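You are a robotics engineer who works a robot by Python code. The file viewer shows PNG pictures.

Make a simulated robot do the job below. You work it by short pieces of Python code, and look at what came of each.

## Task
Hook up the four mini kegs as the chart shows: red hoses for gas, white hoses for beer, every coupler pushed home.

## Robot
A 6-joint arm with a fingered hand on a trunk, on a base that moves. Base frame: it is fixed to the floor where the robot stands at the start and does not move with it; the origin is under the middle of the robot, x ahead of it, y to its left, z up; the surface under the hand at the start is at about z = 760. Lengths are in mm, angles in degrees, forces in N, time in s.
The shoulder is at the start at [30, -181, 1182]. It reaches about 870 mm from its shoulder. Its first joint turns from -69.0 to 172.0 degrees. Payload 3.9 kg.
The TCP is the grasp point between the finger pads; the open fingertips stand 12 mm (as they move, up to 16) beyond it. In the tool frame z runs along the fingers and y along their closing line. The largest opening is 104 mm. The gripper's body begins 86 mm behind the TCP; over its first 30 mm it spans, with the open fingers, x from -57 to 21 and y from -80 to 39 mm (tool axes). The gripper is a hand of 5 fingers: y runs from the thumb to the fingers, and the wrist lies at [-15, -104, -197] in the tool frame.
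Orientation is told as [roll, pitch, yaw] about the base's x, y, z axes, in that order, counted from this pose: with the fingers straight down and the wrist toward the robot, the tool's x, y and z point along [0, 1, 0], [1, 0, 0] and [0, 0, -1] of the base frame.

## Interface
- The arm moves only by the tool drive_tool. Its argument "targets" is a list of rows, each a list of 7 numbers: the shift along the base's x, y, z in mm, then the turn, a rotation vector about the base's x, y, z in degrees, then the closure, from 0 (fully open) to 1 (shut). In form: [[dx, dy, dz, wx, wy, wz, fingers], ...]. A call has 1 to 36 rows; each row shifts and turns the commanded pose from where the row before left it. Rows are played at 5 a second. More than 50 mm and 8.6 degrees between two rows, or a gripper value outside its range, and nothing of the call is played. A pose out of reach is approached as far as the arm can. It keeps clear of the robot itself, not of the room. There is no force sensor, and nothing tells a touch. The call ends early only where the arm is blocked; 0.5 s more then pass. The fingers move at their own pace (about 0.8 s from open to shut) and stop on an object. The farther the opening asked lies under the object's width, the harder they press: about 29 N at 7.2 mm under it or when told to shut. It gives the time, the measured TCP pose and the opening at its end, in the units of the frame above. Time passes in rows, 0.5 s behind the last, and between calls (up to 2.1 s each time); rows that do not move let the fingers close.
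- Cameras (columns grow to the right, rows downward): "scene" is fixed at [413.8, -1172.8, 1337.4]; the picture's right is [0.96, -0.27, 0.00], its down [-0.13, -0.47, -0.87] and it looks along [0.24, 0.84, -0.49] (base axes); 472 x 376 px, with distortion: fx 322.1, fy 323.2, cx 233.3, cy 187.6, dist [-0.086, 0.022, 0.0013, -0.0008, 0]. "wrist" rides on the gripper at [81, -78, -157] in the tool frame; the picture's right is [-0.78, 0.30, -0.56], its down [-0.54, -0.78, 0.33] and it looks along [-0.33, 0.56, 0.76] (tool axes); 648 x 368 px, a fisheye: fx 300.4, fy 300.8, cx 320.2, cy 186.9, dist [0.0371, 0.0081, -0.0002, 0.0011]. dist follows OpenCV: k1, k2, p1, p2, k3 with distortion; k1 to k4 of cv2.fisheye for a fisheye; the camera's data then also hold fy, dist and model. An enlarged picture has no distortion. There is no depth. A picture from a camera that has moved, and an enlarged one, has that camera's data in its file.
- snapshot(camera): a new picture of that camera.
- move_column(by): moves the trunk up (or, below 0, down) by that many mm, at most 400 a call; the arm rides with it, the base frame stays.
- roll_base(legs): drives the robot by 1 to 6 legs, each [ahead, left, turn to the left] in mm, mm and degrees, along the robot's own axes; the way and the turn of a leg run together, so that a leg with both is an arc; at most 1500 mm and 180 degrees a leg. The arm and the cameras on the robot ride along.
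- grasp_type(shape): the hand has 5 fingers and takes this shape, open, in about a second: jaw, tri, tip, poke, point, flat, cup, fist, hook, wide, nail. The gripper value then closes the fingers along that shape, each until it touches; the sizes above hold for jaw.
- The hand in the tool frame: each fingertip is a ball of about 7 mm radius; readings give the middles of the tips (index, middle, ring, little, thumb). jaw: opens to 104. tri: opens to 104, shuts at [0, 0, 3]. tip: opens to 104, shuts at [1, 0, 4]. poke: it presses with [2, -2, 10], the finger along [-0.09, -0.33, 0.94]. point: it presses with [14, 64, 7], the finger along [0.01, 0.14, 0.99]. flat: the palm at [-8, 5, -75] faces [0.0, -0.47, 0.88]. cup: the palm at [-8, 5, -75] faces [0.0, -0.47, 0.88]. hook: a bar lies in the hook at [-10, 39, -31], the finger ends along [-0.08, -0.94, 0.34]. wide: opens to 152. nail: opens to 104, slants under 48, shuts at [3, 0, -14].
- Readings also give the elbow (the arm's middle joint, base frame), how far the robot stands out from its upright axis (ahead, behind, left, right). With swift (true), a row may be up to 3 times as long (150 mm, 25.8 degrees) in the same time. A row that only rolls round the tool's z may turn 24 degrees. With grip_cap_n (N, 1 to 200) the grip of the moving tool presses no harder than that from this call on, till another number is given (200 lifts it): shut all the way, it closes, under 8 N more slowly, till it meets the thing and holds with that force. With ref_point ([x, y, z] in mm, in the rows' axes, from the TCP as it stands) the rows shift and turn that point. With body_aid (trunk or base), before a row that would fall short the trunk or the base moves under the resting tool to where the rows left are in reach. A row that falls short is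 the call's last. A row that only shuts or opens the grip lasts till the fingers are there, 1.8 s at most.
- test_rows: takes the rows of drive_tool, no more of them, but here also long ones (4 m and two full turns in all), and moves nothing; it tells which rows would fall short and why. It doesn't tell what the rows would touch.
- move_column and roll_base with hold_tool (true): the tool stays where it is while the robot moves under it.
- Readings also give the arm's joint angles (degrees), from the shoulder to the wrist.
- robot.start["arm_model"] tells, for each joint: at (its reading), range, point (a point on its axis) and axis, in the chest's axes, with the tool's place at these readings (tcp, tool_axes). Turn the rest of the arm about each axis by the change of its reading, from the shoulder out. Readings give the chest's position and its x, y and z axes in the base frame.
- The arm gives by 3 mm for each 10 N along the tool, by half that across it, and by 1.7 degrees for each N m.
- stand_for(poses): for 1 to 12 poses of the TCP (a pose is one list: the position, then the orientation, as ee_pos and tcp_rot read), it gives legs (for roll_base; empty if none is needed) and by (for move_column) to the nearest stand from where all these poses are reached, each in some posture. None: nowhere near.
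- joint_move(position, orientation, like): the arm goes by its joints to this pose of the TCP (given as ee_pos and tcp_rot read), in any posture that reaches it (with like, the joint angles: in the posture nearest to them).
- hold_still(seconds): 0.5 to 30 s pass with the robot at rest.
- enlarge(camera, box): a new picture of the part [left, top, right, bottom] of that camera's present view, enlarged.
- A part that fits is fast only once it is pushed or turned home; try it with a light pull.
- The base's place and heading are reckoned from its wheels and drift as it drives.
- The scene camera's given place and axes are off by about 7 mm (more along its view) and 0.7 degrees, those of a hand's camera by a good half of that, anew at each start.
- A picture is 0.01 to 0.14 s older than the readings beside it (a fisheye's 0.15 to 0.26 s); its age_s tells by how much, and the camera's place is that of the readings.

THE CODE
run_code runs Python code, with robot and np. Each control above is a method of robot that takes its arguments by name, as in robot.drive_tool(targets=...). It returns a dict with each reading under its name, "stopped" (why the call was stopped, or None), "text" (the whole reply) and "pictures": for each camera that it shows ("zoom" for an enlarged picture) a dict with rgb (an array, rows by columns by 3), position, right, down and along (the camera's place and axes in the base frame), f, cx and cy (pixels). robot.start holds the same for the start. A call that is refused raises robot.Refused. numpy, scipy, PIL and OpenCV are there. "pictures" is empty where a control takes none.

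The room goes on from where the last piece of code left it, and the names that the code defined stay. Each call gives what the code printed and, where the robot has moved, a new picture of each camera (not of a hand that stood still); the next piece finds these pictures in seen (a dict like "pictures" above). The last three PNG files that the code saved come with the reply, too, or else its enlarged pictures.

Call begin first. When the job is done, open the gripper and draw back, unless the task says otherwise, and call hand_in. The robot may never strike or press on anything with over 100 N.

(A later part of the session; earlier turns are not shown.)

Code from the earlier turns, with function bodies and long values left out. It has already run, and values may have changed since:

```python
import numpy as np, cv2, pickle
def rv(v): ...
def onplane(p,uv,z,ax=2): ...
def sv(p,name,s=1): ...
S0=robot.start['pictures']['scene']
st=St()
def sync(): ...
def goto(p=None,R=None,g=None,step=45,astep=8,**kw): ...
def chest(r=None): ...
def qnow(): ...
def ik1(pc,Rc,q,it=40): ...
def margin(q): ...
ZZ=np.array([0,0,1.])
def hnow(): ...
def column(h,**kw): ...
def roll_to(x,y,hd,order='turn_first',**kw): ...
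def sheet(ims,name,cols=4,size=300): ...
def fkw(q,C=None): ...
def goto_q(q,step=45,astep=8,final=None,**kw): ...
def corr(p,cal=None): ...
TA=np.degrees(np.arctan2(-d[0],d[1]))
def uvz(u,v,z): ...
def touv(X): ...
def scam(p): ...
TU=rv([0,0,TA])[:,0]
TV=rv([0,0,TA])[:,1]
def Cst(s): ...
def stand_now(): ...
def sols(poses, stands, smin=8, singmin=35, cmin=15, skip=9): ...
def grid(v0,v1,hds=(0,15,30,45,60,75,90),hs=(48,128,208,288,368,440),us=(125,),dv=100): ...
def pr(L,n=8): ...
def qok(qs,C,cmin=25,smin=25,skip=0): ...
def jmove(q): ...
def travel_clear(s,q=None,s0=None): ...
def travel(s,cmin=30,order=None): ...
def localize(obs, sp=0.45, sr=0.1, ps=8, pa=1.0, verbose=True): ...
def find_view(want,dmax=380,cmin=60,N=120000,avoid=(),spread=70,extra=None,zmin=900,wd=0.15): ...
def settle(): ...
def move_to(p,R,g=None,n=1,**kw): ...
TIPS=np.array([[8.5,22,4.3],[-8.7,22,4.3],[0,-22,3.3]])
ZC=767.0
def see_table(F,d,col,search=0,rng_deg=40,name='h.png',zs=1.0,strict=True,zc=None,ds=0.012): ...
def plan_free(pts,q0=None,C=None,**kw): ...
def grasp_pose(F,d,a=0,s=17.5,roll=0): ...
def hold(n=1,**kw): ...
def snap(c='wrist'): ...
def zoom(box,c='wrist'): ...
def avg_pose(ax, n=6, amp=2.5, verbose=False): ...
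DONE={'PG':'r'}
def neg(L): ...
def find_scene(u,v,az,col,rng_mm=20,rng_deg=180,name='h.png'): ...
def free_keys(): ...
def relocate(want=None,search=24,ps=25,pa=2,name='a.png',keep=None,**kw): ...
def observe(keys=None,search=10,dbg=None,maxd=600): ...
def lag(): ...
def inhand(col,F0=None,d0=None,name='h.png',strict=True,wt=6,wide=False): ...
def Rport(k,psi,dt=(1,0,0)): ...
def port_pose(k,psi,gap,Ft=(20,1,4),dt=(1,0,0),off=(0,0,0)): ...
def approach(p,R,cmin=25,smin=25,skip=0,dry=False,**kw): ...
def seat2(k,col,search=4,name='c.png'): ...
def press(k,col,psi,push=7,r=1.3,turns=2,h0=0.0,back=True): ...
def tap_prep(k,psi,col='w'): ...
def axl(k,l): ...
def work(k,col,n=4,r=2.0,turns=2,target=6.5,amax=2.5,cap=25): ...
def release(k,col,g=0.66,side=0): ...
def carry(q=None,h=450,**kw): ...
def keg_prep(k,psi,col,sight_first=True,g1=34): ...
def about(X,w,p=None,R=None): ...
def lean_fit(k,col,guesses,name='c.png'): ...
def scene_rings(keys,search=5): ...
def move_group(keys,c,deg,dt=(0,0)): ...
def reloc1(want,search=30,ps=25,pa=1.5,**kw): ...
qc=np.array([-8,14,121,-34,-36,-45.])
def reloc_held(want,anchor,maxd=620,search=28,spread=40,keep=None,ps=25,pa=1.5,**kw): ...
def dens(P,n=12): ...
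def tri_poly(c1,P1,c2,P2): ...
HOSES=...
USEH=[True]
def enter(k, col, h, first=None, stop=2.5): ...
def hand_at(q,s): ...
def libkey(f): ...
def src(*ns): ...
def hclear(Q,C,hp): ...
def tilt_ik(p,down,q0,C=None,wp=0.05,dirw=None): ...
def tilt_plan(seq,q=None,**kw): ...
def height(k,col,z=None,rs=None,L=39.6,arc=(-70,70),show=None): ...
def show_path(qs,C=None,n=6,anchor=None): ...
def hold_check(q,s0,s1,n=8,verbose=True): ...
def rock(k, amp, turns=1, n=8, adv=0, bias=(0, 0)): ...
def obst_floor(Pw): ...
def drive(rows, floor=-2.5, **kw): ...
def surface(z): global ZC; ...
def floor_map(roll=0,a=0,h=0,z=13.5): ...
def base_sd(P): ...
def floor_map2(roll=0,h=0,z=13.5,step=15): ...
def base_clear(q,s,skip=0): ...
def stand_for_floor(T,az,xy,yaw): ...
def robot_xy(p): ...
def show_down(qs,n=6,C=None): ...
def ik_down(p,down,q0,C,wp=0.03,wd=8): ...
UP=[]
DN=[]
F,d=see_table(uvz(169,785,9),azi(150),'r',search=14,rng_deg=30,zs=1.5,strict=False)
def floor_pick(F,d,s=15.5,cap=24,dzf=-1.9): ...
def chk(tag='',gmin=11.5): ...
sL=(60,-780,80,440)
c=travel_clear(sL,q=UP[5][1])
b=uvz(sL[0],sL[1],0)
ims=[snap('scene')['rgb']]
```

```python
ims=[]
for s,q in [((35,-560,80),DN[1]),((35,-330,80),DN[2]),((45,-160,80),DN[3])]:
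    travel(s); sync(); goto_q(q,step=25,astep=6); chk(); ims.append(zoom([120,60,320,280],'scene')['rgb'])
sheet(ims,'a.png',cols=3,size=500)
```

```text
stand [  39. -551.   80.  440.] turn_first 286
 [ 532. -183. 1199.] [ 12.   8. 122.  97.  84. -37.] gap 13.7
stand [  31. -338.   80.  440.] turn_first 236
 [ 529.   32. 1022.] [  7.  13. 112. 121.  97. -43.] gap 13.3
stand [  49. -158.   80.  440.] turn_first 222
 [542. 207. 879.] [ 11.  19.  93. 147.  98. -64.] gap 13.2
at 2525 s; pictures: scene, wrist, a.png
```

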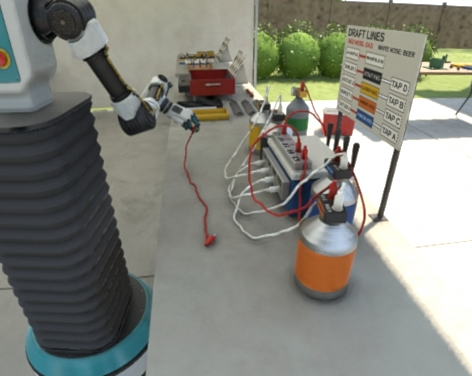

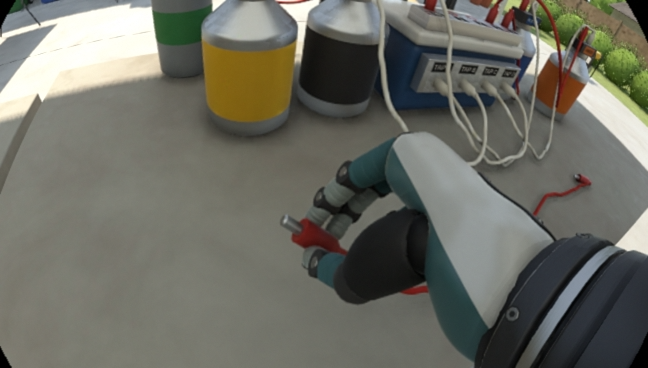

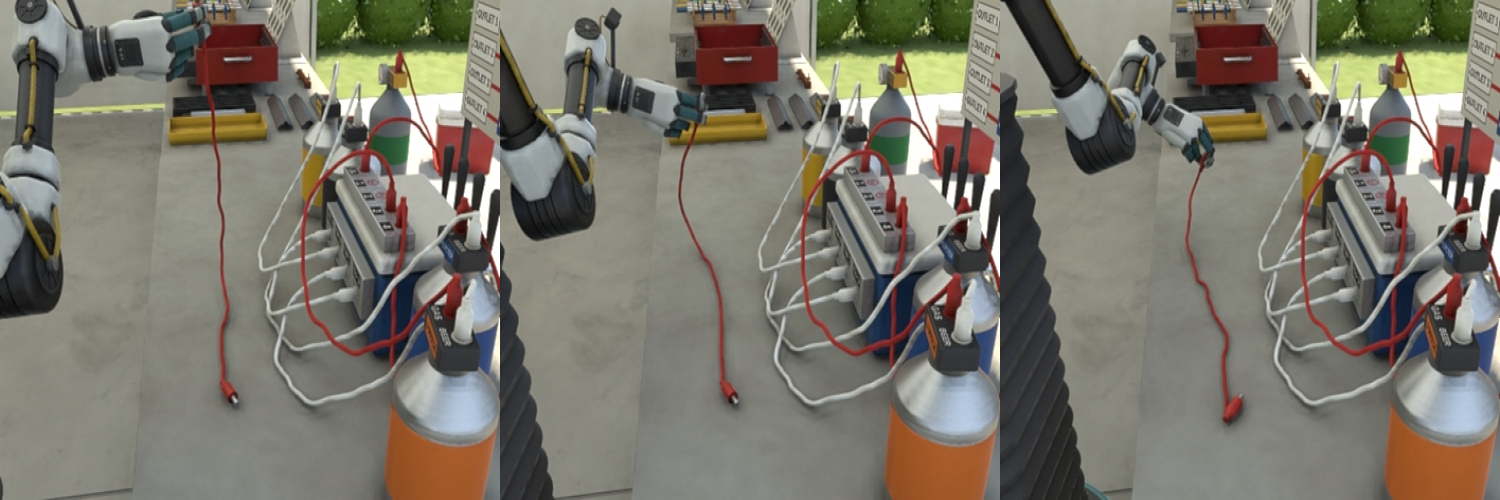

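```python
travel((75,-50,80)); C=chest()
q=ik_down(uvz(585,335,800),(-.2,-.15,.95),qnow(),C,wp=0.3); P,R=fkw(q); print(q.round(),touv(P).round(),(R.T@-ZZ).round(2),(R[:,0]@np.array([TU,TV,ZZ]).T).round(2),np.round(qok([qnow(),q],C,skip=3)))
assert min(qok([qnow(),q],C,skip=3))>12
sync(); goto_q(q,step=15,astep=4); settle()
low=min((st.p+TIPS@st.R.T)[:,2].min()-7.5, (st.p+st.R@(st.Ft-27*st.dt))[2]-9, (st.p+st.R@(st.Ft-40*st.dt))[2]-5); print('lowest',low-758)
dz=low-758-2.5; q2,e=ik1(C[1].T@(fkw(qnow())[0]-dz*ZZ-C[0]),C[1].T@fkw(qnow())[1],qnow()); print(q2.round(),e); assert margin(q2)>3
goto(st.cp-dz*ZZ,step=5); hold(2,grip_cap_n=6); goto(g=0.70); hold(3); goto(st.cp+25*ZZ,step=6); settle(); print(qnow().round())
sv(zoom([150,100,290,270],'scene')['rgb'],'a.png')
```

```text
stand [ 74. -56.  80. 440.] turn_first 108
[ 23.  17.  63. 146.  86. -73.] [585. 335. 800.] [-0.21 -0.19  0.96] [0.43 0.88 0.21] [ 48. 104. 119.]
lowest 19.71449499818266
[ 23.  16.  59. 145.  83. -71.] 0.011886430678236155
[ 22.  18.  66. 147.  87. -74.]
at 2537 s; pictures: scene, wrist, a.png
```

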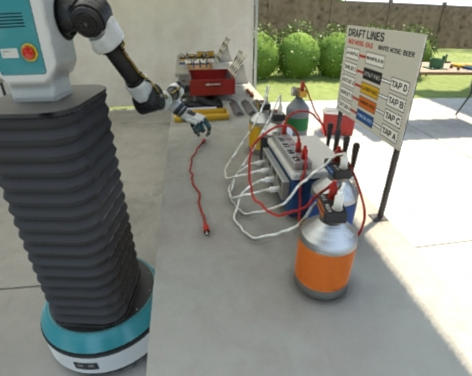

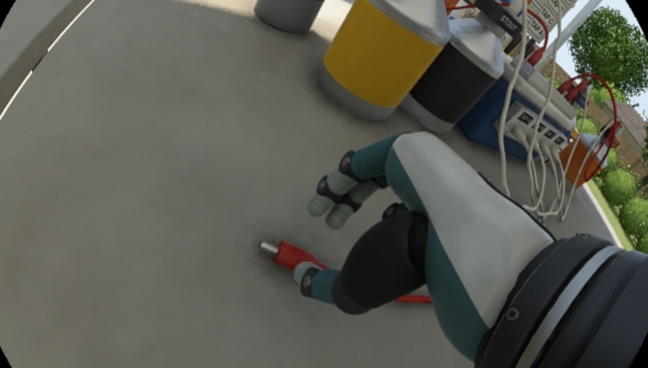

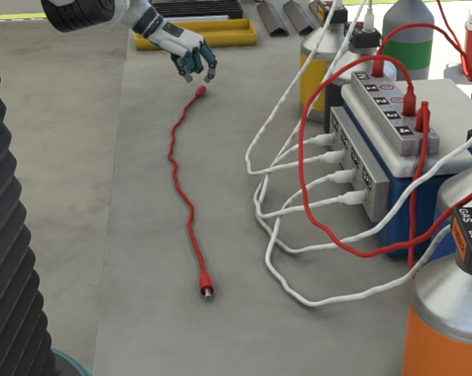

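```python
sync(); goto_q(DN[3],step=25,astep=6); sync(); goto_q(DN[2],step=30,astep=7); travel((20,150,60))
show_down([qnow(),qc],n=7)
assert qok([qnow(),qc],chest())[0]>120
jmove(qc); print(qnow().round(),touv(st.p).round()); print(free_keys())
relocate(['LG','SG'],search=40,ps=40,pa=2.5,dmax=600); print(np.round(stand_now()))
```

```text
stand [ 19. 154.  61. 440.] move_first 211
   [7, 12, 112, 121, 97, -42] [ 603.  341. 1023.] down [-0.9 -0.   0.4] clr 227 sing 137 self 67
   [4, 13, 113, 95, 75, -43] [ 628.  350. 1137.] down [-0.9 -0.4 -0. ] clr 239 sing 129 self 65
   [2, 13, 115, 70, 53, -43] [ 594.  389. 1221.] down [-0.6 -0.8 -0.3] clr 240 sing 94 self 64
   [0, 13, 116, 44, 30, -44] [ 543.  441. 1238.] down [ 0.  -1.  -0.2] clr 241 sing 51 self 64
   [-3, 13, 118, 18, 8, -44] [ 521.  473. 1197.] down [ 0.6 -0.8 -0. ] clr 241 sing 6 self 65
   [-6, 14, 119, -8, -14, -45] [ 540.  455. 1142.] down [ 0.9 -0.4  0.1] clr 242 sing 35 self 66
   [-8, 14, 121, -34, -36, -45] [ 576.  379. 1120.] down [1. 0. 0.] clr 244 sing 70 self 66
[ -8.  13. 122. -34. -36. -47.] [ 576.  378. 1119.]
['LG', 'SG', 'M1', 'M2']
Traceback (most recent call last):
  File "code365", line 5, in <module>
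    relocate(['LG','SG'],search=40,ps=40,pa=2.5,dmax=600); print(np.round(stand_now()))
    ~~~~~~~~^^^^^^^^^^^^^^^^^^^^^^^^^^^^^^^^^^^^^^^^^^^^^
AssertionError: too few rings
at 2551 s; pictures: scene, wrist, a.png
```

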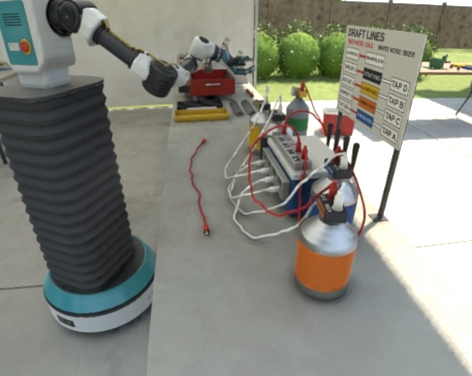

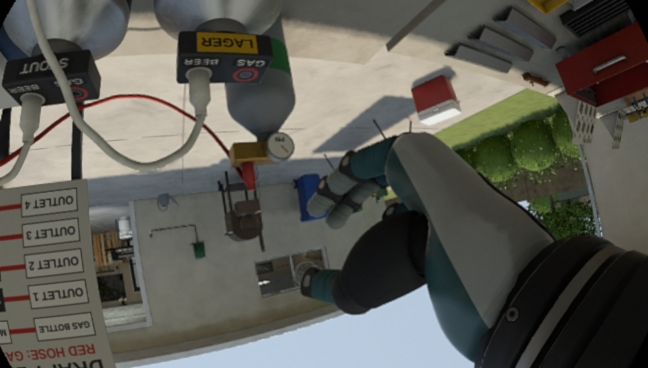

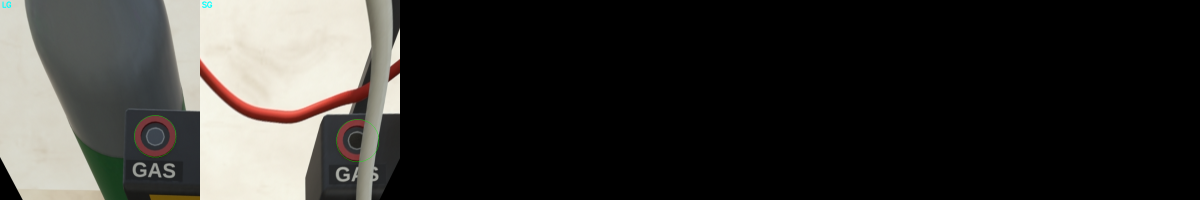

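```python
o=observe(['LG'],search=45); st.obs=[o]; localize(st.obs,ps=50,pa=0.5)
q=find_view(['SG','LG','M1'],dmax=520,spread=45,zmin=1100,wd=0.1,avoid=[corr(snap())['position']]); print(q.round(),touv(fkw(q)[0]).round())
sync(); goto_q(q,step=30,astep=6); relocate(search=25,keep=st.obs,ps=25,pa=3); print(np.round(stand_now()))
```

```text
loc [['LG']] shift [-26.54 -25.97   0.  ] dyaw -0.04 maxres 0.5
[ 21.  60.  85.  10. -91. -81.] [ 872.  143. 1192.]
loc [['LG'], ['LG', 'SG', 'M1', 'M2']] shift [-0.67 -0.08  0.  ] dyaw -0.82 maxres 2.5
[ 42. 172.  62. 440.]
at 2553 s; pictures: scene, wrist, a.png
```

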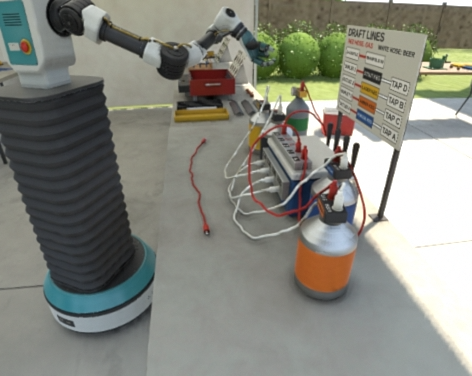

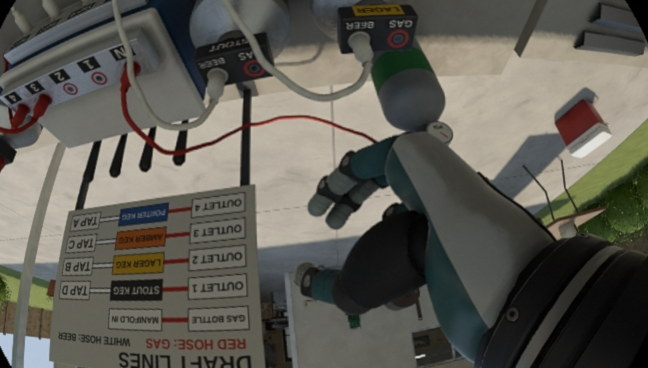

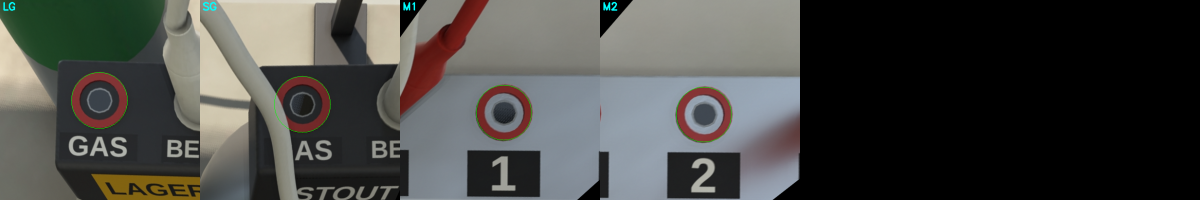

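```python
X=onplane(scam(S0),[204,141],ZC); print(touv(X)); F,d=find_scene(*touv(X)[:2],62,'r',rng_mm=25,rng_deg=30); F2,d2=F.copy(),d.copy()
FY,dY=find_scene(*touv(onplane(scam(S0),[206,230],ZC))[:2],-90,'r',rng_mm=25,rng_deg=30,name='a.png')
g,Rg=grasp_pose(F,d,0,20)
G=grid(0,500,hds=(15,30,45,58),hs=(400,440),us=(115,60,0),dv=50)
L=neg(sols([(g+[0,0,80],Rg),(g,Rg)],G)); pr(L,10)
```

```text
[612.22 370.55 767.  ]
scene F [616.29 388.95 766.92] az 71 (88, 49, 0.079)
scene F [ 575.92 -358.76  766.95] az -88 (102, 79, 0.075)
36 (0, 400, 58, 440) [-20.  43. 101.   3. -77.  93.] [-13.  31.  84.  -7. -65.  89.] 42
35 (0, 500, 45, 440) [-15.  40.  98.   2. -70.  79.] [ -9.  30.  81.  -7. -58.  76.] 42
34 (0, 500, 45, 400) [-18.  48. 105.   8. -75.  83.] [-12.  35.  90.  -2. -64.  77.] 42
33 (60, 500, 45, 440) [-25.  39. 108.  -2. -74.  85.] [-19.  28.  91. -11. -61.  81.] 42
32 (60, 400, 58, 440) [-27.  38. 110.  -3. -82.  96.] [-21.  27.  93. -13. -69.  92.] 42
32 (0, 450, 45, 400) [ -7.  35. 102.  -1. -81.  73.] [ -5.  27.  88.  -8. -68.  73.] 42
30 (0, 350, 58, 440) [ -9.  33.  96.  -4. -82.  85.] [ -5.  25.  80. -12. -68.  85.] 42
29 (60, 450, 45, 400) [-15.  32. 113.  -5. -85.  77.] [-13.  24.  98. -13. -71.  76.] 42
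29 (0, 450, 45, 440) [ -6.  30.  95.  -5. -75.  72.] [ -3.  24.  78. -12. -61.  73.] 42
28 (115, 500, 45, 440) [-32.  34. 116.  -8. -76.  87.] [-26.  24.  99. -17. -63.  84.] 42
at 2553 s; pictures: h.png, a.png
```

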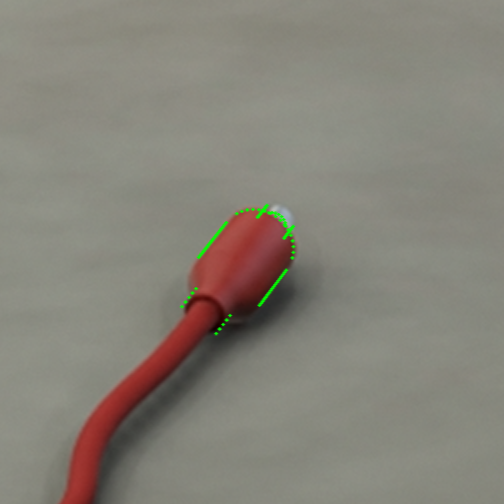

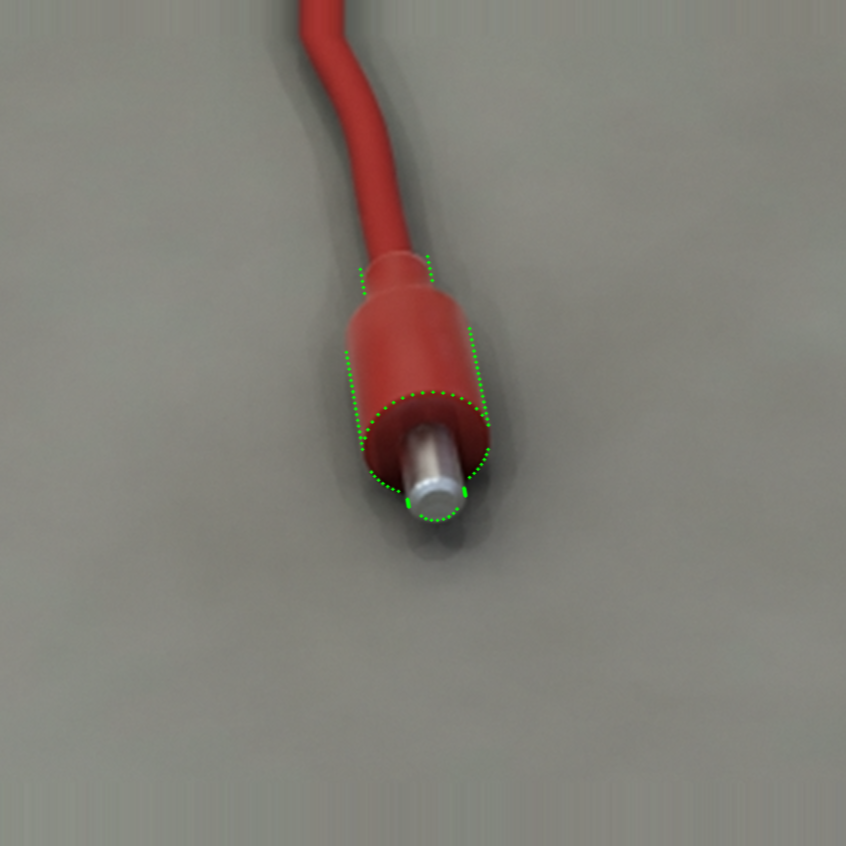

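```python
def pick2(F,d,s=20.5,cap=16,dzf=-2.0,roll=-2,go=0.72):
    g,Rg=grasp_pose(F,d,0,s,roll)
    move_to(g+30*ZZ,Rg,go); sync(); goto(g+11*ZZ,Rg,step=10); avg_pose(ZZ,6,amp=2); settle(); F,d=see_table(F,d,'r',zs=0.6,strict=False,name=None); ims=[st.im]; g,Rg=grasp_pose(F,d,0,s,roll)
    for dz in (3,0,dzf):
        goto(g+dz*ZZ-st.off,rv(-st.woff)@Rg,step=4,floor=-6); l=lag(); print(dz,l,(st.p-g).round(1))
        if l[2]>2.5 and dz>0: goto(st.cp+15*ZZ); raise RuntimeError('fingers did not get down')
        if l[2]>1.8 and dz<=0: break
    st.Ft=st.R.T@(F-st.p); st.dt=st.R.T@d
    goto(g=0.78,grip_cap_n=8); st.g=1.0; hold(); hold(5); hold(3); print('closed',st.r['finger_gap'],lag())
    assert 14<st.r['finger_gap']<21,'bad close'
    goto(st.cp+0.8*ZZ,grip_cap_n=cap); hold(2); goto(st.cp+22*ZZ,step=7); settle(); print(st.r['finger_gap'],st.r['fingertips']); ims.append(inhand('r',strict=False,name=None)); sheet(ims,'h.png',cols=2,size=560)
print(travel_clear((60,450,48))); travel((60,450,48)); goto(g=0.72,grip_cap_n=8)
qs=approach(g+[0,0,90],Rg,dry=True,cmin=60); print(np.round(qok([qnow()]+qs,chest())))
approach(g+[0,0,90],Rg,step=30,astep=6,cmin=60); settle()
F,d=see_table(F2,d2,'r',search=25,rng_deg=20,zs=0.4,strict=False); print(touv(F)-touv(F2)); assert np.linalg.norm(F-F2)<25
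pick2(F,d)
```

```text
{'turn_first': np.float64(88.90582563653045), 'move_first': np.float64(89.25909366641672)}
stand [ 63. 457.  47. 440.] move_first 89
[ 62.  57. 173.]
table F [616.99 383.64 766.89] az 67.1 dz 0.03 (107, 97, 0.03) score 0.94
[ 0.7  -5.31 -0.03]
table F [616.32 383.3  768.  ] az 66.5 dz 0.02 (104, 90, 0.036) score 0.0
3 [0.35 0.64 0.99] [0.5 0.5 4. ]
0 [ 1.47 -0.54  0.96] [ 1.3 -0.9  1. ]
-2.0 [ 1.07 -0.14  3.17] [ 1.  -0.4  1.2]
closed 17.9 [ 0.59 -0.11  2.25]
15.9 [[9.1, 15.4, 3.8], [-8.6, 14.8, 3.7], [-25.4, -4.0, -65.8], [-36.8, -5.2, -70.0], [1.3, -10.0, 0.6]]
inhand F [21.92  3.94  4.32] tip [35.4   4.03  3.75] tilt -2.4 yaw 0.4 (84, 69, 0.045) gap 15.9
at 2579 s; pictures: scene, wrist, h.png
```

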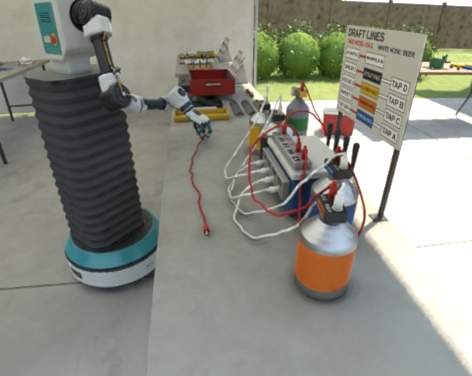

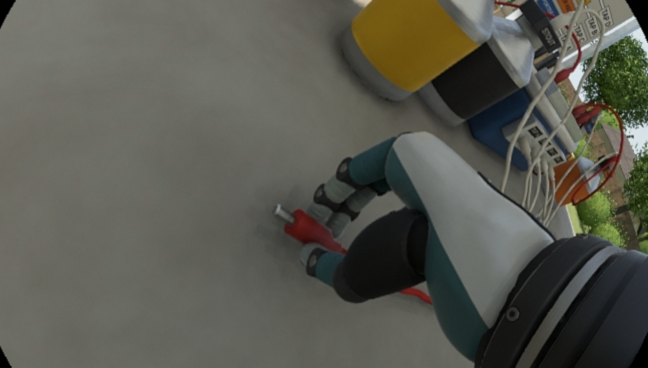

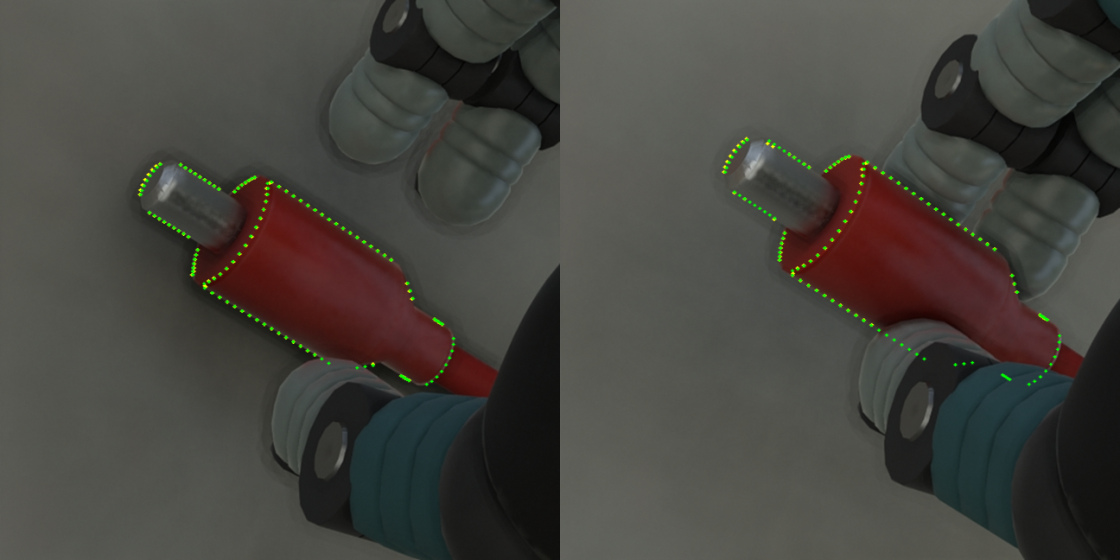

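```python
qq=plan_free([(615,340,900)],pin=-ZZ,wpin=0.3); assert min(qok([qnow()]+qq,chest(),skip=3))>25
sync(); goto_q(qq[0],step=15,astep=4); chk(gmin=14)
s=(90,200,55,440); print(travel_clear(s),touv(fkw(qnow(),Cst(s))[0]).round())
C=Cst(s); q2=plan_free([(620,180,1000)],q0=qnow(),C=C,pin=-ZZ,wpin=0.8); q2+=plan_free([(640,170,1100)],q0=q2[-1],C=C,pin=-ZZ,wpin=5); show_down([qnow()]+q2,n=4,C=C)
```

```text
[-22.  27. 109. -31. -79.  72.] [615. 340. 900.] pin [ 0.2  0.9 -0.2] [ 49. 131. 131.]
 [618. 337. 896.] [-22.  27. 109. -31. -79.  72.] gap 15.9
{'turn_first': np.float64(114.01541276255675), 'move_first': np.float64(86.53422423074576)} [653. 158. 895.]
[-25.  20. 124. -49. -75.  31.] [ 620.  180. 1000.] pin [-0.2  0.7 -0.7] [118. 108.  93.]
[-26.  25. 124. -65. -71.  -5.] [ 640.  170. 1100.] pin [-0.  0. -1.] [187. 101.  88.]
   [-22, 27, 109, -31, -79, 72] [653. 158. 895.] down [ 0.2 -0.3  0.9] clr 114 sing 131 self 143
   [-23, 25, 114, -37, -78, 58] [642. 170. 926.] down [ 0.4 -0.3  0.9] clr 133 sing 126 self 126
   [-24, 22, 119, -43, -77, 45] [631. 178. 961.] down [ 0.5 -0.3  0.8] clr 157 sing 119 self 110
   [-25, 20, 124, -49, -75, 31] [ 620.  180. 1000.] down [ 0.7 -0.3  0.7] clr 182 sing 108 self 93
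   [-25, 20, 124, -49, -75, 31] [ 620.  180. 1000.] down [ 0.7 -0.3  0.7] clr 182 sing 108 self 93
   [-25, 22, 124, -55, -74, 19] [ 630.  173. 1031.] down [ 0.8 -0.3  0.5] clr 190 sing 106 self 92
   [-26, 24, 124, -60, -72, 7] [ 637.  169. 1065.] down [ 1.  -0.1  0.3] clr 198 sing 103 self 90
   [-26, 25, 124, -65, -71, -5] [ 640.  170. 1100.] down [ 1. -0.  0.] clr 209 sing 101 self 88
at 2582 s; pictures: scene, wrist
```

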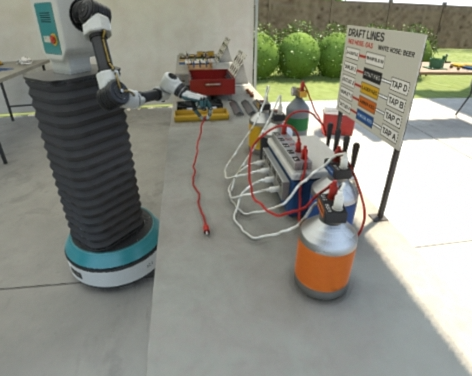

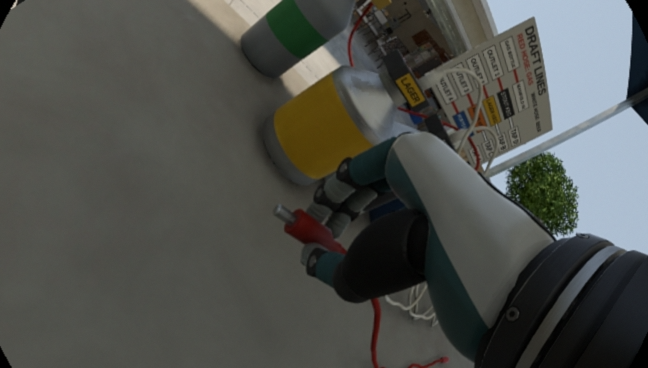

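```python
travel(s); ims=[]
for q in q2: sync(); goto_q(q,step=18,astep=4); chk(gmin=13.8)
inhand('r'); sv(zoom([130,40,340,270],'scene')['rgb'],'a.png')
for psi in (-5,-12):
    G=grid(-400,-100,hds=(58,66,72,80),hs=(220,260,300),us=(115,),dv=50); USEH[0]=False
    L=neg(sols([port_pose('SG',psi,g_,st.Ft,st.dt,off=o) for g_,o in ((120,-80*TV-60*TU),(30,-80*TV-60*TU),(30,-60*TU),(-5,0*TU))],G,cmin=0)); USEH[0]=True; print(psi); pr(L,4)
```

```text
stand [ 91. 199.  55. 440.] turn_first 114
 [ 621.  174. 1001.] [-25.  19. 124. -50. -76.  31.] gap 16.0
 [ 644.  163. 1100.] [-26.  26. 124. -65. -71.  -5.] gap 16.0
inhand F [22.16  3.89  2.68] tip [35.61  4.34  1.59] tilt -4.6 yaw 1.9 (91, 76, 0.066) gap 16.0
-5
29 (115, -350, 72, 220) [ 40.  39. 103. -18. -60. -52.] [ 44.  29.  68. -43. -32. -32.] 28
28 (115, -400, 80, 220) [ 35.  50.  99. -18. -61. -41.] [ 44.  36.  62. -46. -33. -23.] 28
26 (115, -250, 66, 260) [ 20.  50. 112. -17. -56. -36.] [ 30.  30.  77. -43. -29. -27.] 28
25 (115, -300, 72, 260) [ 19.  54. 108. -19. -58. -31.] [ 32.  34.  72. -47. -30. -20.] 28
-12
32 (115, -300, 72, 220) [ 34.  46. 108. -21. -68. -44.] [ 39.  32.  75. -44. -41. -29.] 26
31 (115, -300, 72, 260) [ 27.  43. 105. -27. -62. -39.] [ 36.  30.  67. -55. -36. -17.] 26
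29 (115, -350, 80, 260) [ 22.  54. 101. -25. -66. -27.] [ 35.  37.  62. -55. -38. -11.] 26
28 (115, -250, 66, 220) [ 34.  42. 113. -19. -67. -49.] [ 37.  28.  81. -41. -40. -35.] 26
at 2591 s; pictures: scene, wrist, h.png, a.png
```

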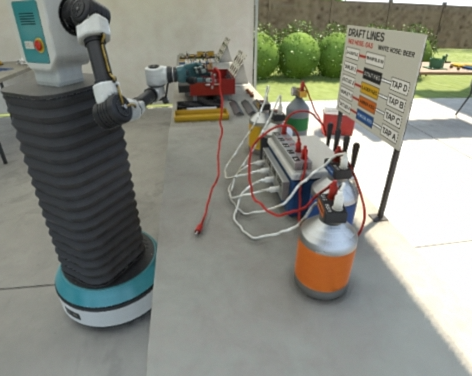

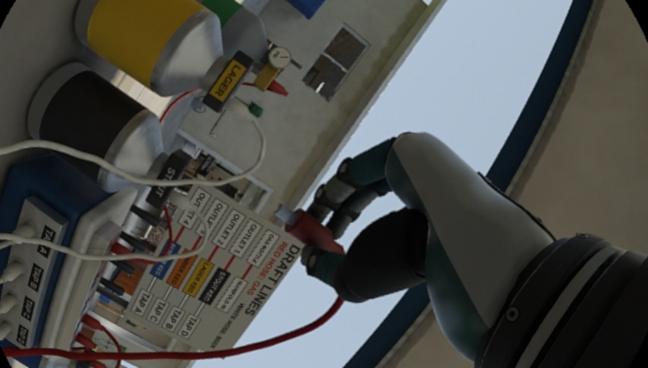

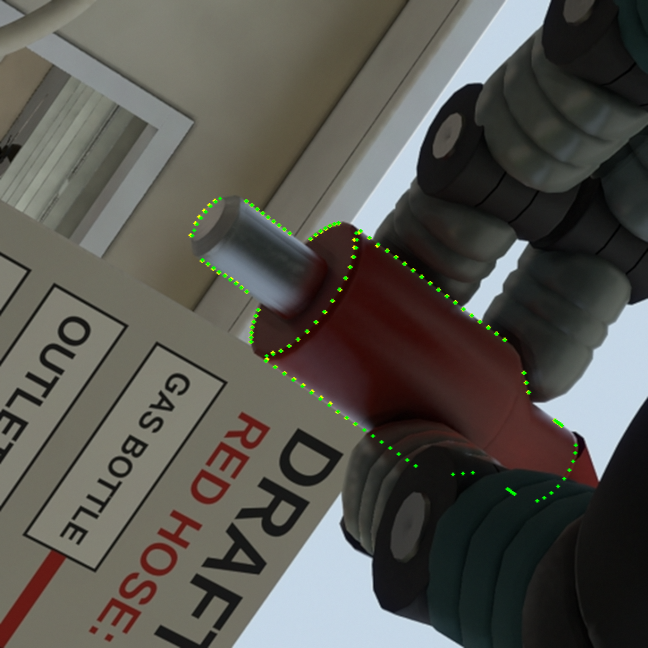

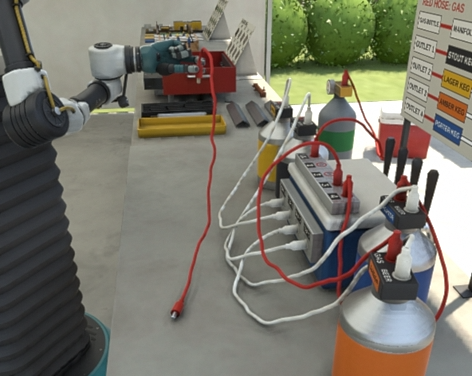

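```python
print(stand_now(), hnow(), np.round(qnow()))
for n in ['travel','travel_clear','roll_to','relocate','reloc_held','keg_prep','port_pose','Rport','move_to','align','enter','work','release','chk']:
    try: src(n)
    except Exception as e: print(n,e)
```

```text
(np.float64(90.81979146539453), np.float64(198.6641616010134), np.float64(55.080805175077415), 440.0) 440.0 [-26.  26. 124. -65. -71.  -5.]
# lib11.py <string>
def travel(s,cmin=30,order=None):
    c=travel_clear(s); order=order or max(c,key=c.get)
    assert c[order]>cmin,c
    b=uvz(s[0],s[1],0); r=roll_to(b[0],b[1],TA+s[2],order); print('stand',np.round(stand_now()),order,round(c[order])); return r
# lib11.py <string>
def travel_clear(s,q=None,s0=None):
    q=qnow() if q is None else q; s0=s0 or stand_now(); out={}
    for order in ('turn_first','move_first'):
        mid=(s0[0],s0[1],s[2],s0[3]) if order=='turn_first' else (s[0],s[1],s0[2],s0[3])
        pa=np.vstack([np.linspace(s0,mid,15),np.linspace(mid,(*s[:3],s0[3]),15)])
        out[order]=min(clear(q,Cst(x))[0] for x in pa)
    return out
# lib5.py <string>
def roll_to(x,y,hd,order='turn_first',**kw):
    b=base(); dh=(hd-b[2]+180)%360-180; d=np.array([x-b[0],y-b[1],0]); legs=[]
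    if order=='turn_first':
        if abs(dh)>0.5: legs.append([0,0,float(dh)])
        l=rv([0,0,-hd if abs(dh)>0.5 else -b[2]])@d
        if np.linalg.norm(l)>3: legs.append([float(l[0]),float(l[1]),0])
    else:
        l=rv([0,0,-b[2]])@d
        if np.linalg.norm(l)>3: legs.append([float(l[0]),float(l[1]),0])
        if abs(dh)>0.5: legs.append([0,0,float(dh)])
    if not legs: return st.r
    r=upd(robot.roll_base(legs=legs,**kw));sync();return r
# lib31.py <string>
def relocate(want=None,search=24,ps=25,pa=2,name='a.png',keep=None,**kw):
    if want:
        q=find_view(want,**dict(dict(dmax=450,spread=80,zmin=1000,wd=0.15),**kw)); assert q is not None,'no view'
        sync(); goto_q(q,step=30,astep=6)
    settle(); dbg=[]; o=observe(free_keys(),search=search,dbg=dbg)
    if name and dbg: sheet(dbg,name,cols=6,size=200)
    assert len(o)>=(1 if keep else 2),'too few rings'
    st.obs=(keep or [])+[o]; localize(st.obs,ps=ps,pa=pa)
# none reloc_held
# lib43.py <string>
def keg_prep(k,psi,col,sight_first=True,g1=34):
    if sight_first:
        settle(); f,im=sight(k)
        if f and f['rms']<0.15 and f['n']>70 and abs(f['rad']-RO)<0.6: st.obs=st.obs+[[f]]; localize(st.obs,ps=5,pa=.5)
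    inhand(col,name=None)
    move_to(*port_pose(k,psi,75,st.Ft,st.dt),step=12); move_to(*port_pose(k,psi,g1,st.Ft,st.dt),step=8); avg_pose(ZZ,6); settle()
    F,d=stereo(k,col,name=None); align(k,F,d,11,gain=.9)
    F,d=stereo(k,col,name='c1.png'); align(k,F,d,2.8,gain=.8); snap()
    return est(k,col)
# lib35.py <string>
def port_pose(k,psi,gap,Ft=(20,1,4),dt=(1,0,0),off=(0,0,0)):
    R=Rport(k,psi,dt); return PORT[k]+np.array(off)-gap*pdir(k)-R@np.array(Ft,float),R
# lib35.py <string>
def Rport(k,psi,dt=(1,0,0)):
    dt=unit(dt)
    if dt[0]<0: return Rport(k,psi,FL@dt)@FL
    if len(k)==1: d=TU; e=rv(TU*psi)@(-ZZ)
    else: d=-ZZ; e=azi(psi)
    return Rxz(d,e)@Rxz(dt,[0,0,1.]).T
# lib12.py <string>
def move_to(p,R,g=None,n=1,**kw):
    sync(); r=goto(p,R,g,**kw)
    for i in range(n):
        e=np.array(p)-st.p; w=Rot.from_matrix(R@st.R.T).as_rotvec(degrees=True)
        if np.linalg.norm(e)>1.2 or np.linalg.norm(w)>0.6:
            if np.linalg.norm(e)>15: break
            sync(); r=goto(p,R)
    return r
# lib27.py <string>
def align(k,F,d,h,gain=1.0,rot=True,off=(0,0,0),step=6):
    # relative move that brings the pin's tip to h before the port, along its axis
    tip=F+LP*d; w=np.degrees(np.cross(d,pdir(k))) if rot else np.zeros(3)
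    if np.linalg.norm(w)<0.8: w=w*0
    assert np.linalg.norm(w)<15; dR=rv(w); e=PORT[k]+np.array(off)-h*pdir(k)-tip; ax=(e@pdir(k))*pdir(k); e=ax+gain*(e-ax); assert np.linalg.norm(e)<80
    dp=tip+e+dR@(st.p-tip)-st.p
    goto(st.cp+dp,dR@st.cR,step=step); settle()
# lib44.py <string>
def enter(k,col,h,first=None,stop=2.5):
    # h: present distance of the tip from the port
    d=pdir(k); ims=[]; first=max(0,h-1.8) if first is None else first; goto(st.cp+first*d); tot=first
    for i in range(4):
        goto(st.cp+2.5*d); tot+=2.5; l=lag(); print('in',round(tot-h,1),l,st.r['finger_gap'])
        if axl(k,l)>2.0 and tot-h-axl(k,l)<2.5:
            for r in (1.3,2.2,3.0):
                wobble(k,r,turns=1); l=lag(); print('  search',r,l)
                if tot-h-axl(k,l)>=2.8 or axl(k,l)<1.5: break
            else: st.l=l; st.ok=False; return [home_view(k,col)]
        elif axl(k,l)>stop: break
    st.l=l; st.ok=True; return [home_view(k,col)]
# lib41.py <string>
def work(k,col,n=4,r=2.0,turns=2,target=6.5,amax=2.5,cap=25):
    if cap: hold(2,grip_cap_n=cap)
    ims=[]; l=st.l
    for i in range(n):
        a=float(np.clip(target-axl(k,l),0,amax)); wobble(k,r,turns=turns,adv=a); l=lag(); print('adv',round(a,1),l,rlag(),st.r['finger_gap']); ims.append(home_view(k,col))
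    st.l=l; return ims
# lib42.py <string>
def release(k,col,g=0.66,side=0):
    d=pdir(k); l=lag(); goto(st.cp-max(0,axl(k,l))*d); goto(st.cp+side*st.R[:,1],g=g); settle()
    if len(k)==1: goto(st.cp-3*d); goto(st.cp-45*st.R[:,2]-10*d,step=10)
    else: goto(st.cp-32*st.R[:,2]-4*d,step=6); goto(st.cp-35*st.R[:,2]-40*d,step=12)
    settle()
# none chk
at 2591 s; pictures: none, as the robot has not moved
```

```python
import inspect
for n in ['plan_free','find_view','clear','free_keys','observe','localize','sight','inhand','stereo','est','goto','goto_q','trunk','column','snap','show_path','body','base_clear','grid','sols','seat2','height','rock']:
    try: src(n)
    except Exception as e: print(n,e)
snap()
```

```text
# lib11.py <string>
# none sight
# lib34.py <string>
# lib29.py <string>
# none est
# lib2.py <string>
# lib8.py <string>
# lib25.py <string>
# lib5.py <string>
# lib28.py <string>
# none show_path
# lib7.py <string>
# none base_clear
# lib10.py <string>
# lib10.py <string>
# none seat2
# none height
# none rock
at 2591 s; pictures: none, as the robot has not moved
```

```python
for n in ['plan_free','find_view','clear','free_keys','drive','hold','settle','avg_pose']:
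    try: src(n)
    except Exception as e: print(n,e)
```

```text
# lib19.py <string>
# lib12.py <string>
# lib7.py <string>
# lib31.py <string>
# lib15.py <string>
# lib20.py <string>
# lib12.py <string>
# lib29.py <string>
at 2591 s; pictures: none, as the robot has not moved
```

```python
from PIL import Image
s_=snap('scene'); w_=snap()
Image.fromarray(s_['rgb']).resize((1180,940),Image.LANCZOS).save('s.png')
Image.fromarray(w_['rgb']).resize((1296,736),Image.LANCZOS).save('w.png')
print(touv(st.p), st.r['finger_gap'], HOSES.keys() if hasattr(HOSES,'keys') else len(HOSES), DONE)
```

```text
[ 643.99  163.57 1099.97] 16.0 dict_keys(['w2', 'w4', 'w3', 'w1']) {'PG': 'r', 'M4': 'r', 'A': 'w', 'PB': 'w', 'C': 'w', 'AB': 'w', 'D': 'w', 'SB': 'w', 'B': 'w', 'LB': 'w', 'M3': 'r', 'AG': 'r', 'IN': 'r', 'bot': 'r'}
at 2591 s; pictures: s.png, w.png
```

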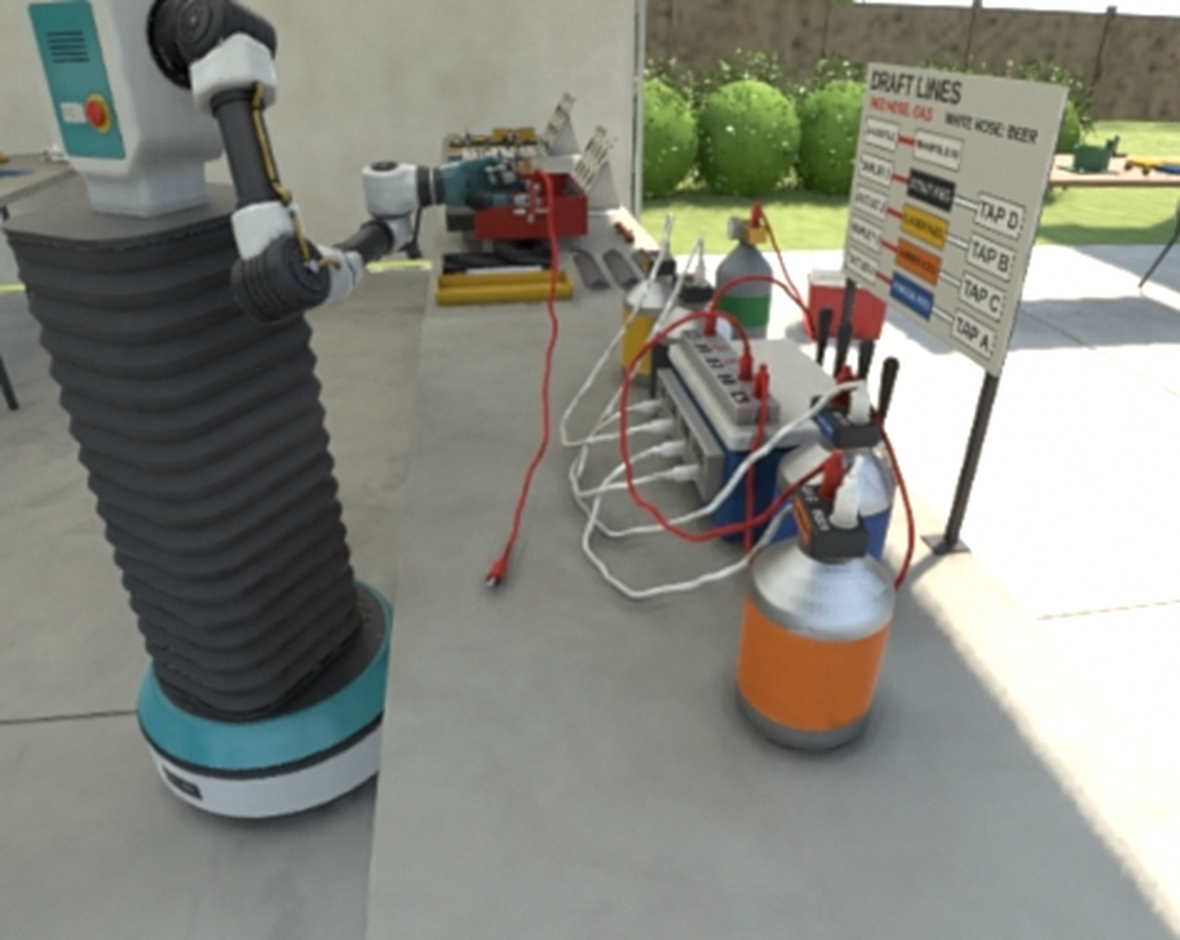

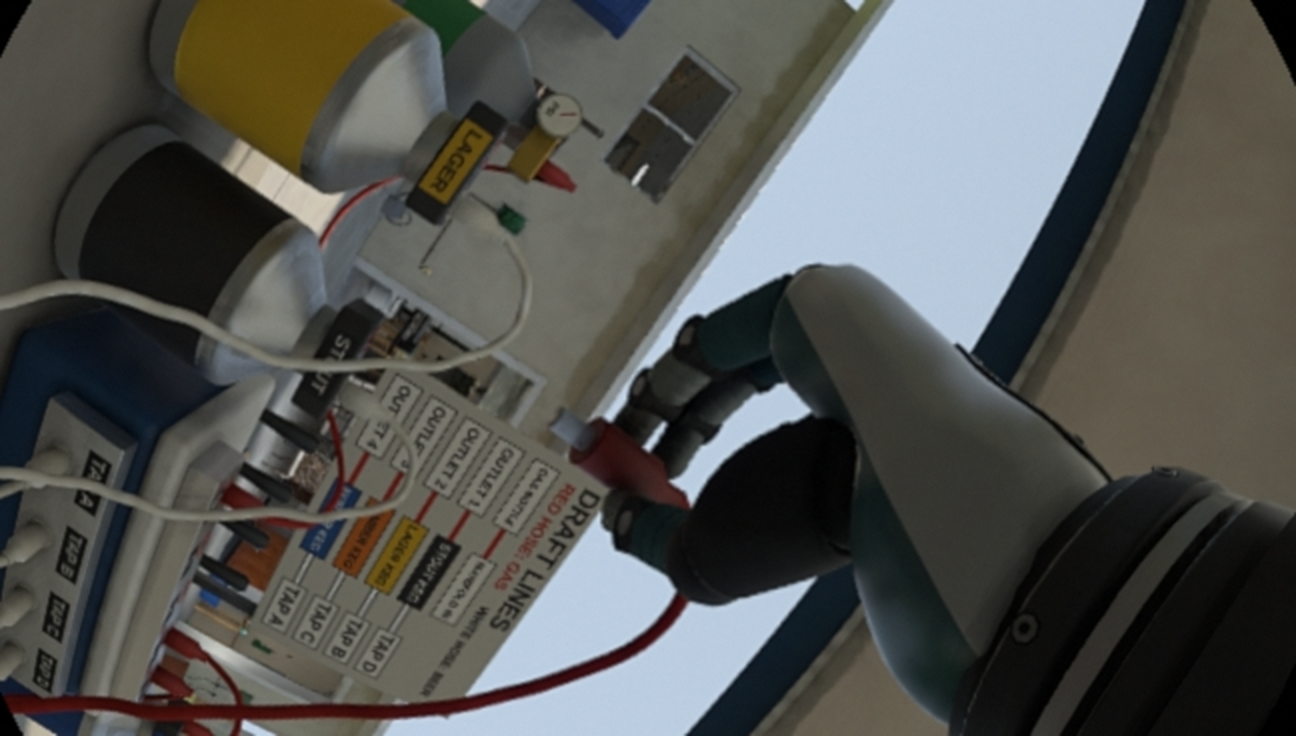

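```python
USEH[0]=False
k='SG'
def sgposes(psi,k='SG'):
    return [port_pose(k,psi,g,st.Ft,st.dt,off=o[0]*TU+o[1]*TV) for g,o in [(-2,(0,0)),(34,(0,0)),(34,(-60,0)),(40,(-60,-80)),(120,(-60,-80))]]
for psi in (-10,0,-20):
    S=sols(sgposes(psi),[(u,v,hd,h) for u in (115,) for v in range(-400,201,50) for hd in (40,50,60,72,80,88) for h in (160,240,320,400,440)])
    print(psi,len(S))
    for s in S[:14]: print('  ',round(s[0],1),s[1],s[2][0].round(),s[2][-1].round(),round(s[3]))
USEH[0]=True
```

```text
-10 49
   33.6 (115, -400, 80, 160) [ 54.  37.  70. -38. -44. -36.] [ 53.  47. 100. -18. -70. -53.] 26
   32.7 (115, -300, 72, 240) [ 36.  32.  73. -46. -37. -25.] [ 28.  47. 108. -21. -64. -40.] 27
   26.4 (115, -350, 72, 240) [ 46.  26.  60. -56. -33. -21.] [ 40.  33.  98. -28. -59. -50.] 27
   24.3 (115, -200, 60, 240) [ 33.  25.  84. -39. -35. -38.] [ 29.  40. 116. -16. -62. -49.] 27
   23.7 (115, -300, 72, 320) [ 32.  29.  56. -72. -29.   2.] [ 18.  40.  99. -34. -54. -30.] 27
   23.5 (115, -400, 80, 240) [ 46.  33.  54. -59. -34. -13.] [ 37.  43.  94. -28. -60. -41.] 27
   21.5 (115, -100, 50, 240) [ 30.  22.  93. -27. -33. -51.] [ 25.  43. 122.  -8. -58. -49.] 23
   21.4 (115, -200, 72, 440) [ 14.  35.  51. -94. -30.  39.] [-16.  56.  98. -48. -54.  13.] 27
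   21.3 (115, -100, 60, 440) [  12.   33.   59. -103.  -23.   44.] [-16.  54. 101. -52. -44.  13.] 27
   20.8 (115, -200, 60, 320) [ 28.  23.  67. -66. -24.  -8.] [ 17.  34. 107. -28. -49. -41.] 27
   20.3 (115, -150, 60, 320) [ 20.  29.  76. -58. -26. -10.] [  2.  54. 113. -27. -52. -18.] 27
   20.3 (115, -250, 72, 400) [ 23.  32.  50. -90. -29.  28.] [ -0.  47.  97. -43. -50.  -7.] 27
   20.2 (115, -350, 80, 320) [ 33.  35.  50. -71. -32.   8.] [ 14.  50.  96. -33. -58. -20.] 27
   20.1 (115, -150, 60, 440) [  20.   28.   51. -110.  -23.   45.] [ -2.  39.  97. -51. -37.  -6.] 27
0 24
   23.4 (115, -350, 72, 240) [ 40.  30.  67. -41. -26. -31.] [ 32.  44. 104. -14. -54. -47.] 30
   22.9 (115, -400, 80, 240) [ 40.  38.  61. -46. -26. -19.] [ 26.  56. 100. -16. -55. -33.] 30
   22.7 (115, -250, 60, 240) [ 37.  23.  81. -26. -26. -51.] [ 32.  36. 113.  -7. -55. -58.] 30
   20.0 (115, -50, 40, 240) [ 31.  19.  99.   8. -31. -84.] [ 26.  44. 123.  12. -47. -60.] 21
   19.8 (115, -150, 50, 240) [ 33.  19.  92. -10. -28. -68.] [ 29.  38. 120.   2. -53. -60.] 28
   19.2 (115, -350, 72, 160) [-31. 127.  86. -10. -52.  57.] [  8. 103. 111.   1. -57.   9.] 30
   17.1 (115, -250, 72, 400) [  17.   38.   54. -100.  -20.   45.] [-13.  62.  99. -44. -45.  12.] 30
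   17.0 (115, -50, 40, 320) [ 25.  15.  86.   8. -16. -88.] [ 15.  35. 116.   5. -35. -64.] 30
   16.3 (115, -300, 60, 240) [ 45.  17.  69. -35. -22. -48.] [ 41.  23. 105. -12. -53. -68.] 30
   16.1 (115, -400, 72, 240) [ 50.  26.  53. -56. -20. -21.] [ 43.  31.  95. -20. -51. -56.] 30
   15.8 (115, -300, 72, 320) [ 27.  35.  60. -70. -19.   7.] [  8.  54. 103. -26. -46. -19.] 30
   15.5 (115, -250, 72, 440) [  19.   37.   46. -119.  -21.   62.] [-11.  54.  93. -52. -39.  13.] 30
   14.9 (115, -150, 60, 440) [  16.   35.   55. -133.  -15.   73.] [-10.  51.  96. -57. -29.  14.] 30
   14.4 (115, -200, 60, 440) [  25.   30.   48. -142.  -15.   75.] [  2.  37.  92. -50. -24.  -8.] 30
-20 75
   30.8 (115, -250, 72, 320) [ 29.  30.  61. -67. -41.  -2.] [ 15.  43. 102. -37. -65. -26.] 20
   29.6 (115, -400, 80, 160) [ 61.  32.  60. -52. -48. -29.] [ 60.  37.  91. -34. -71. -54.] 20
   29.0 (115, -350, 80, 240) [ 43.  34.  59. -57. -46. -14.] [ 34.  45.  97. -33. -70. -37.] 20
   28.3 (115, -100, 60, 400) [ 16.  28.  64. -81. -33.  16.] [ -5.  46. 105. -44. -54.  -9.] 20
   27.6 (115, -300, 72, 240) [ 43.  27.  65. -58. -44. -20.] [ 37.  35. 101. -34. -67. -45.] 20
   27.4 (115, -350, 80, 160) [ 50.  39.  74. -42. -54. -32.] [ 50.  50. 102. -24. -78. -49.] 20
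   27.1 (115, -250, 72, 240) [ 33.  34.  77. -49. -48. -22.] [ 25.  51. 110. -25. -74. -34.] 20
   26.3 (115, -150, 60, 240) [ 31.  27.  87. -45. -44. -32.] [ 26.  44. 118. -22. -70. -43.] 20
   26.1 (115, -300, 80, 320) [ 29.  35.  56. -65. -44.   2.] [ 10.  53.  99. -34. -70. -16.] 20
   25.3 (115, -200, 72, 400) [ 19.  32.  55. -78. -40.  17.] [ -4.  49. 101. -43. -63.  -5.] 20
   24.9 (115, -50, 60, 440) [  8.  32.  62. -88. -33.  30.] [-21.  58. 104. -48. -57.  14.] 20
   24.9 (115, -100, 60, 440) [ 17.  27.  55. -94. -32.  30.] [ -6.  41.  99. -51. -49.  -4.] 20
   24.4 (115, -150, 60, 320) [ 25.  24.  71. -65. -35.  -9.] [ 14.  37. 109. -34. -58. -34.] 20
   24.2 (115, -150, 72, 440) [ 10.  34.  56. -81. -40.  27.] [-21.  59. 102. -43. -67.  14.] 20
at 2591 s; pictures: none, as the robot has not moved
```

```python
src('hold_check')
print(st.R.T@np.array([TU,TV,ZZ]).T)
q=qnow(); s0=stand_now()
for s1 in [(100,50,55,440),(110,-50,60,440),(115,-150,66,440),(115,-300,72,440)]:
    try: print(s1,hold_check(q,s0,s1))
    except Exception as e: print(s1,'err',e)
```

```text
# none hold_check
[[-0.01  0.01 -1.  ]
 [ 0.62  0.78  0.  ]
 [ 0.78 -0.62 -0.01]]
  end [ -1.  -4. 107. -84. -57. -19.] [ 19. 101. 208.]
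(100, 50, 55, 440) (array([ -1.2 ,  -4.38, 106.89, -83.68, -56.69, -18.51]), array([ 18.62, 100.94, 208.16]))
  end [ 10.  -8.  94. -91. -62. -14.] [ 10. 101. 208.]
(110, -50, 60, 440) (array([  9.5 ,  -8.24,  93.55, -90.97, -61.83, -14.47]), array([  9.69, 100.94, 208.16]))
  end [ 22.  -7.  77. -93. -69.  -9.] [  6. 101. 208.]
(115, -150, 66, 440) (array([ 21.67,  -6.83,  76.56, -93.  , -69.35,  -8.53]), array([  6.  , 100.94, 208.16]))
(115, -300, 72, 440) None
at 2591 s; pictures: none, as the robot has not moved
```

```python
def ikw(p,R,q,s):
    C=Cst(s); q1,e=ik1(C[1].T@(p-C[0]),C[1].T@R,q); return q1,e
def hp(u,v,z,psi): return uvz(u,v,z),Rport('SG',psi,st.dt)
q=qnow(); s=stand_now()
plan=[('b',(100,70,55,440)),('a',(660,110,1090,-25)),('b',(112,-100,64,440)),('a',(680,60,1080,-18)),('b',(115,-300,72,440))]
for t,x in plan:
    if t=='b':
        r=hold_check(q,s,x); print('base',x,r)
        if r is None: break
        q=r[0]; s=x
    else:
        q1,e=ikw(*hp(*x),q,s); print('arm',x,q1.round(),round(e,2),np.round(qok([q,q1],Cst(s),skip=3)),margin(q1)); q=q1
```

```text
end [ -4.  -2. 110. -81. -57. -19.] [ 20. 101. 208.]
base (100, 70, 55, 440) (array([ -3.95,  -2.11, 109.91, -81.35, -57.29, -18.74]), array([ 19.9 , 100.94, 208.16]))
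arm (660, 110, 1090, -25) [-23.  21. 118. -71. -53.  -7.] 0.0 [196. 110. -20.] 25.985306117437332
  end [ -2.   4. 103. -81. -53. -16.] [ 16. 103. 183.]
base (112, -100, 64, 440) (array([ -1.82,   3.51, 102.75, -81.37, -52.97, -15.92]), array([ 16.41, 103.46, 182.82]))
arm (680, 60, 1080, -18) [-14.  17. 110. -72. -51.  -9.] 0.0 [170. 115.  13.] 34.028994953726624
  end [ 13.   7.  82. -83. -52.  -9.] [ 21. 107. 160.]
base (115, -300, 72, 440) (array([ 13.16,   6.62,  82.25, -82.51, -52.01,  -9.11]), array([ 21.3 , 107.43, 159.61]))
at 2591 s; pictures: none, as the robot has not moved
```

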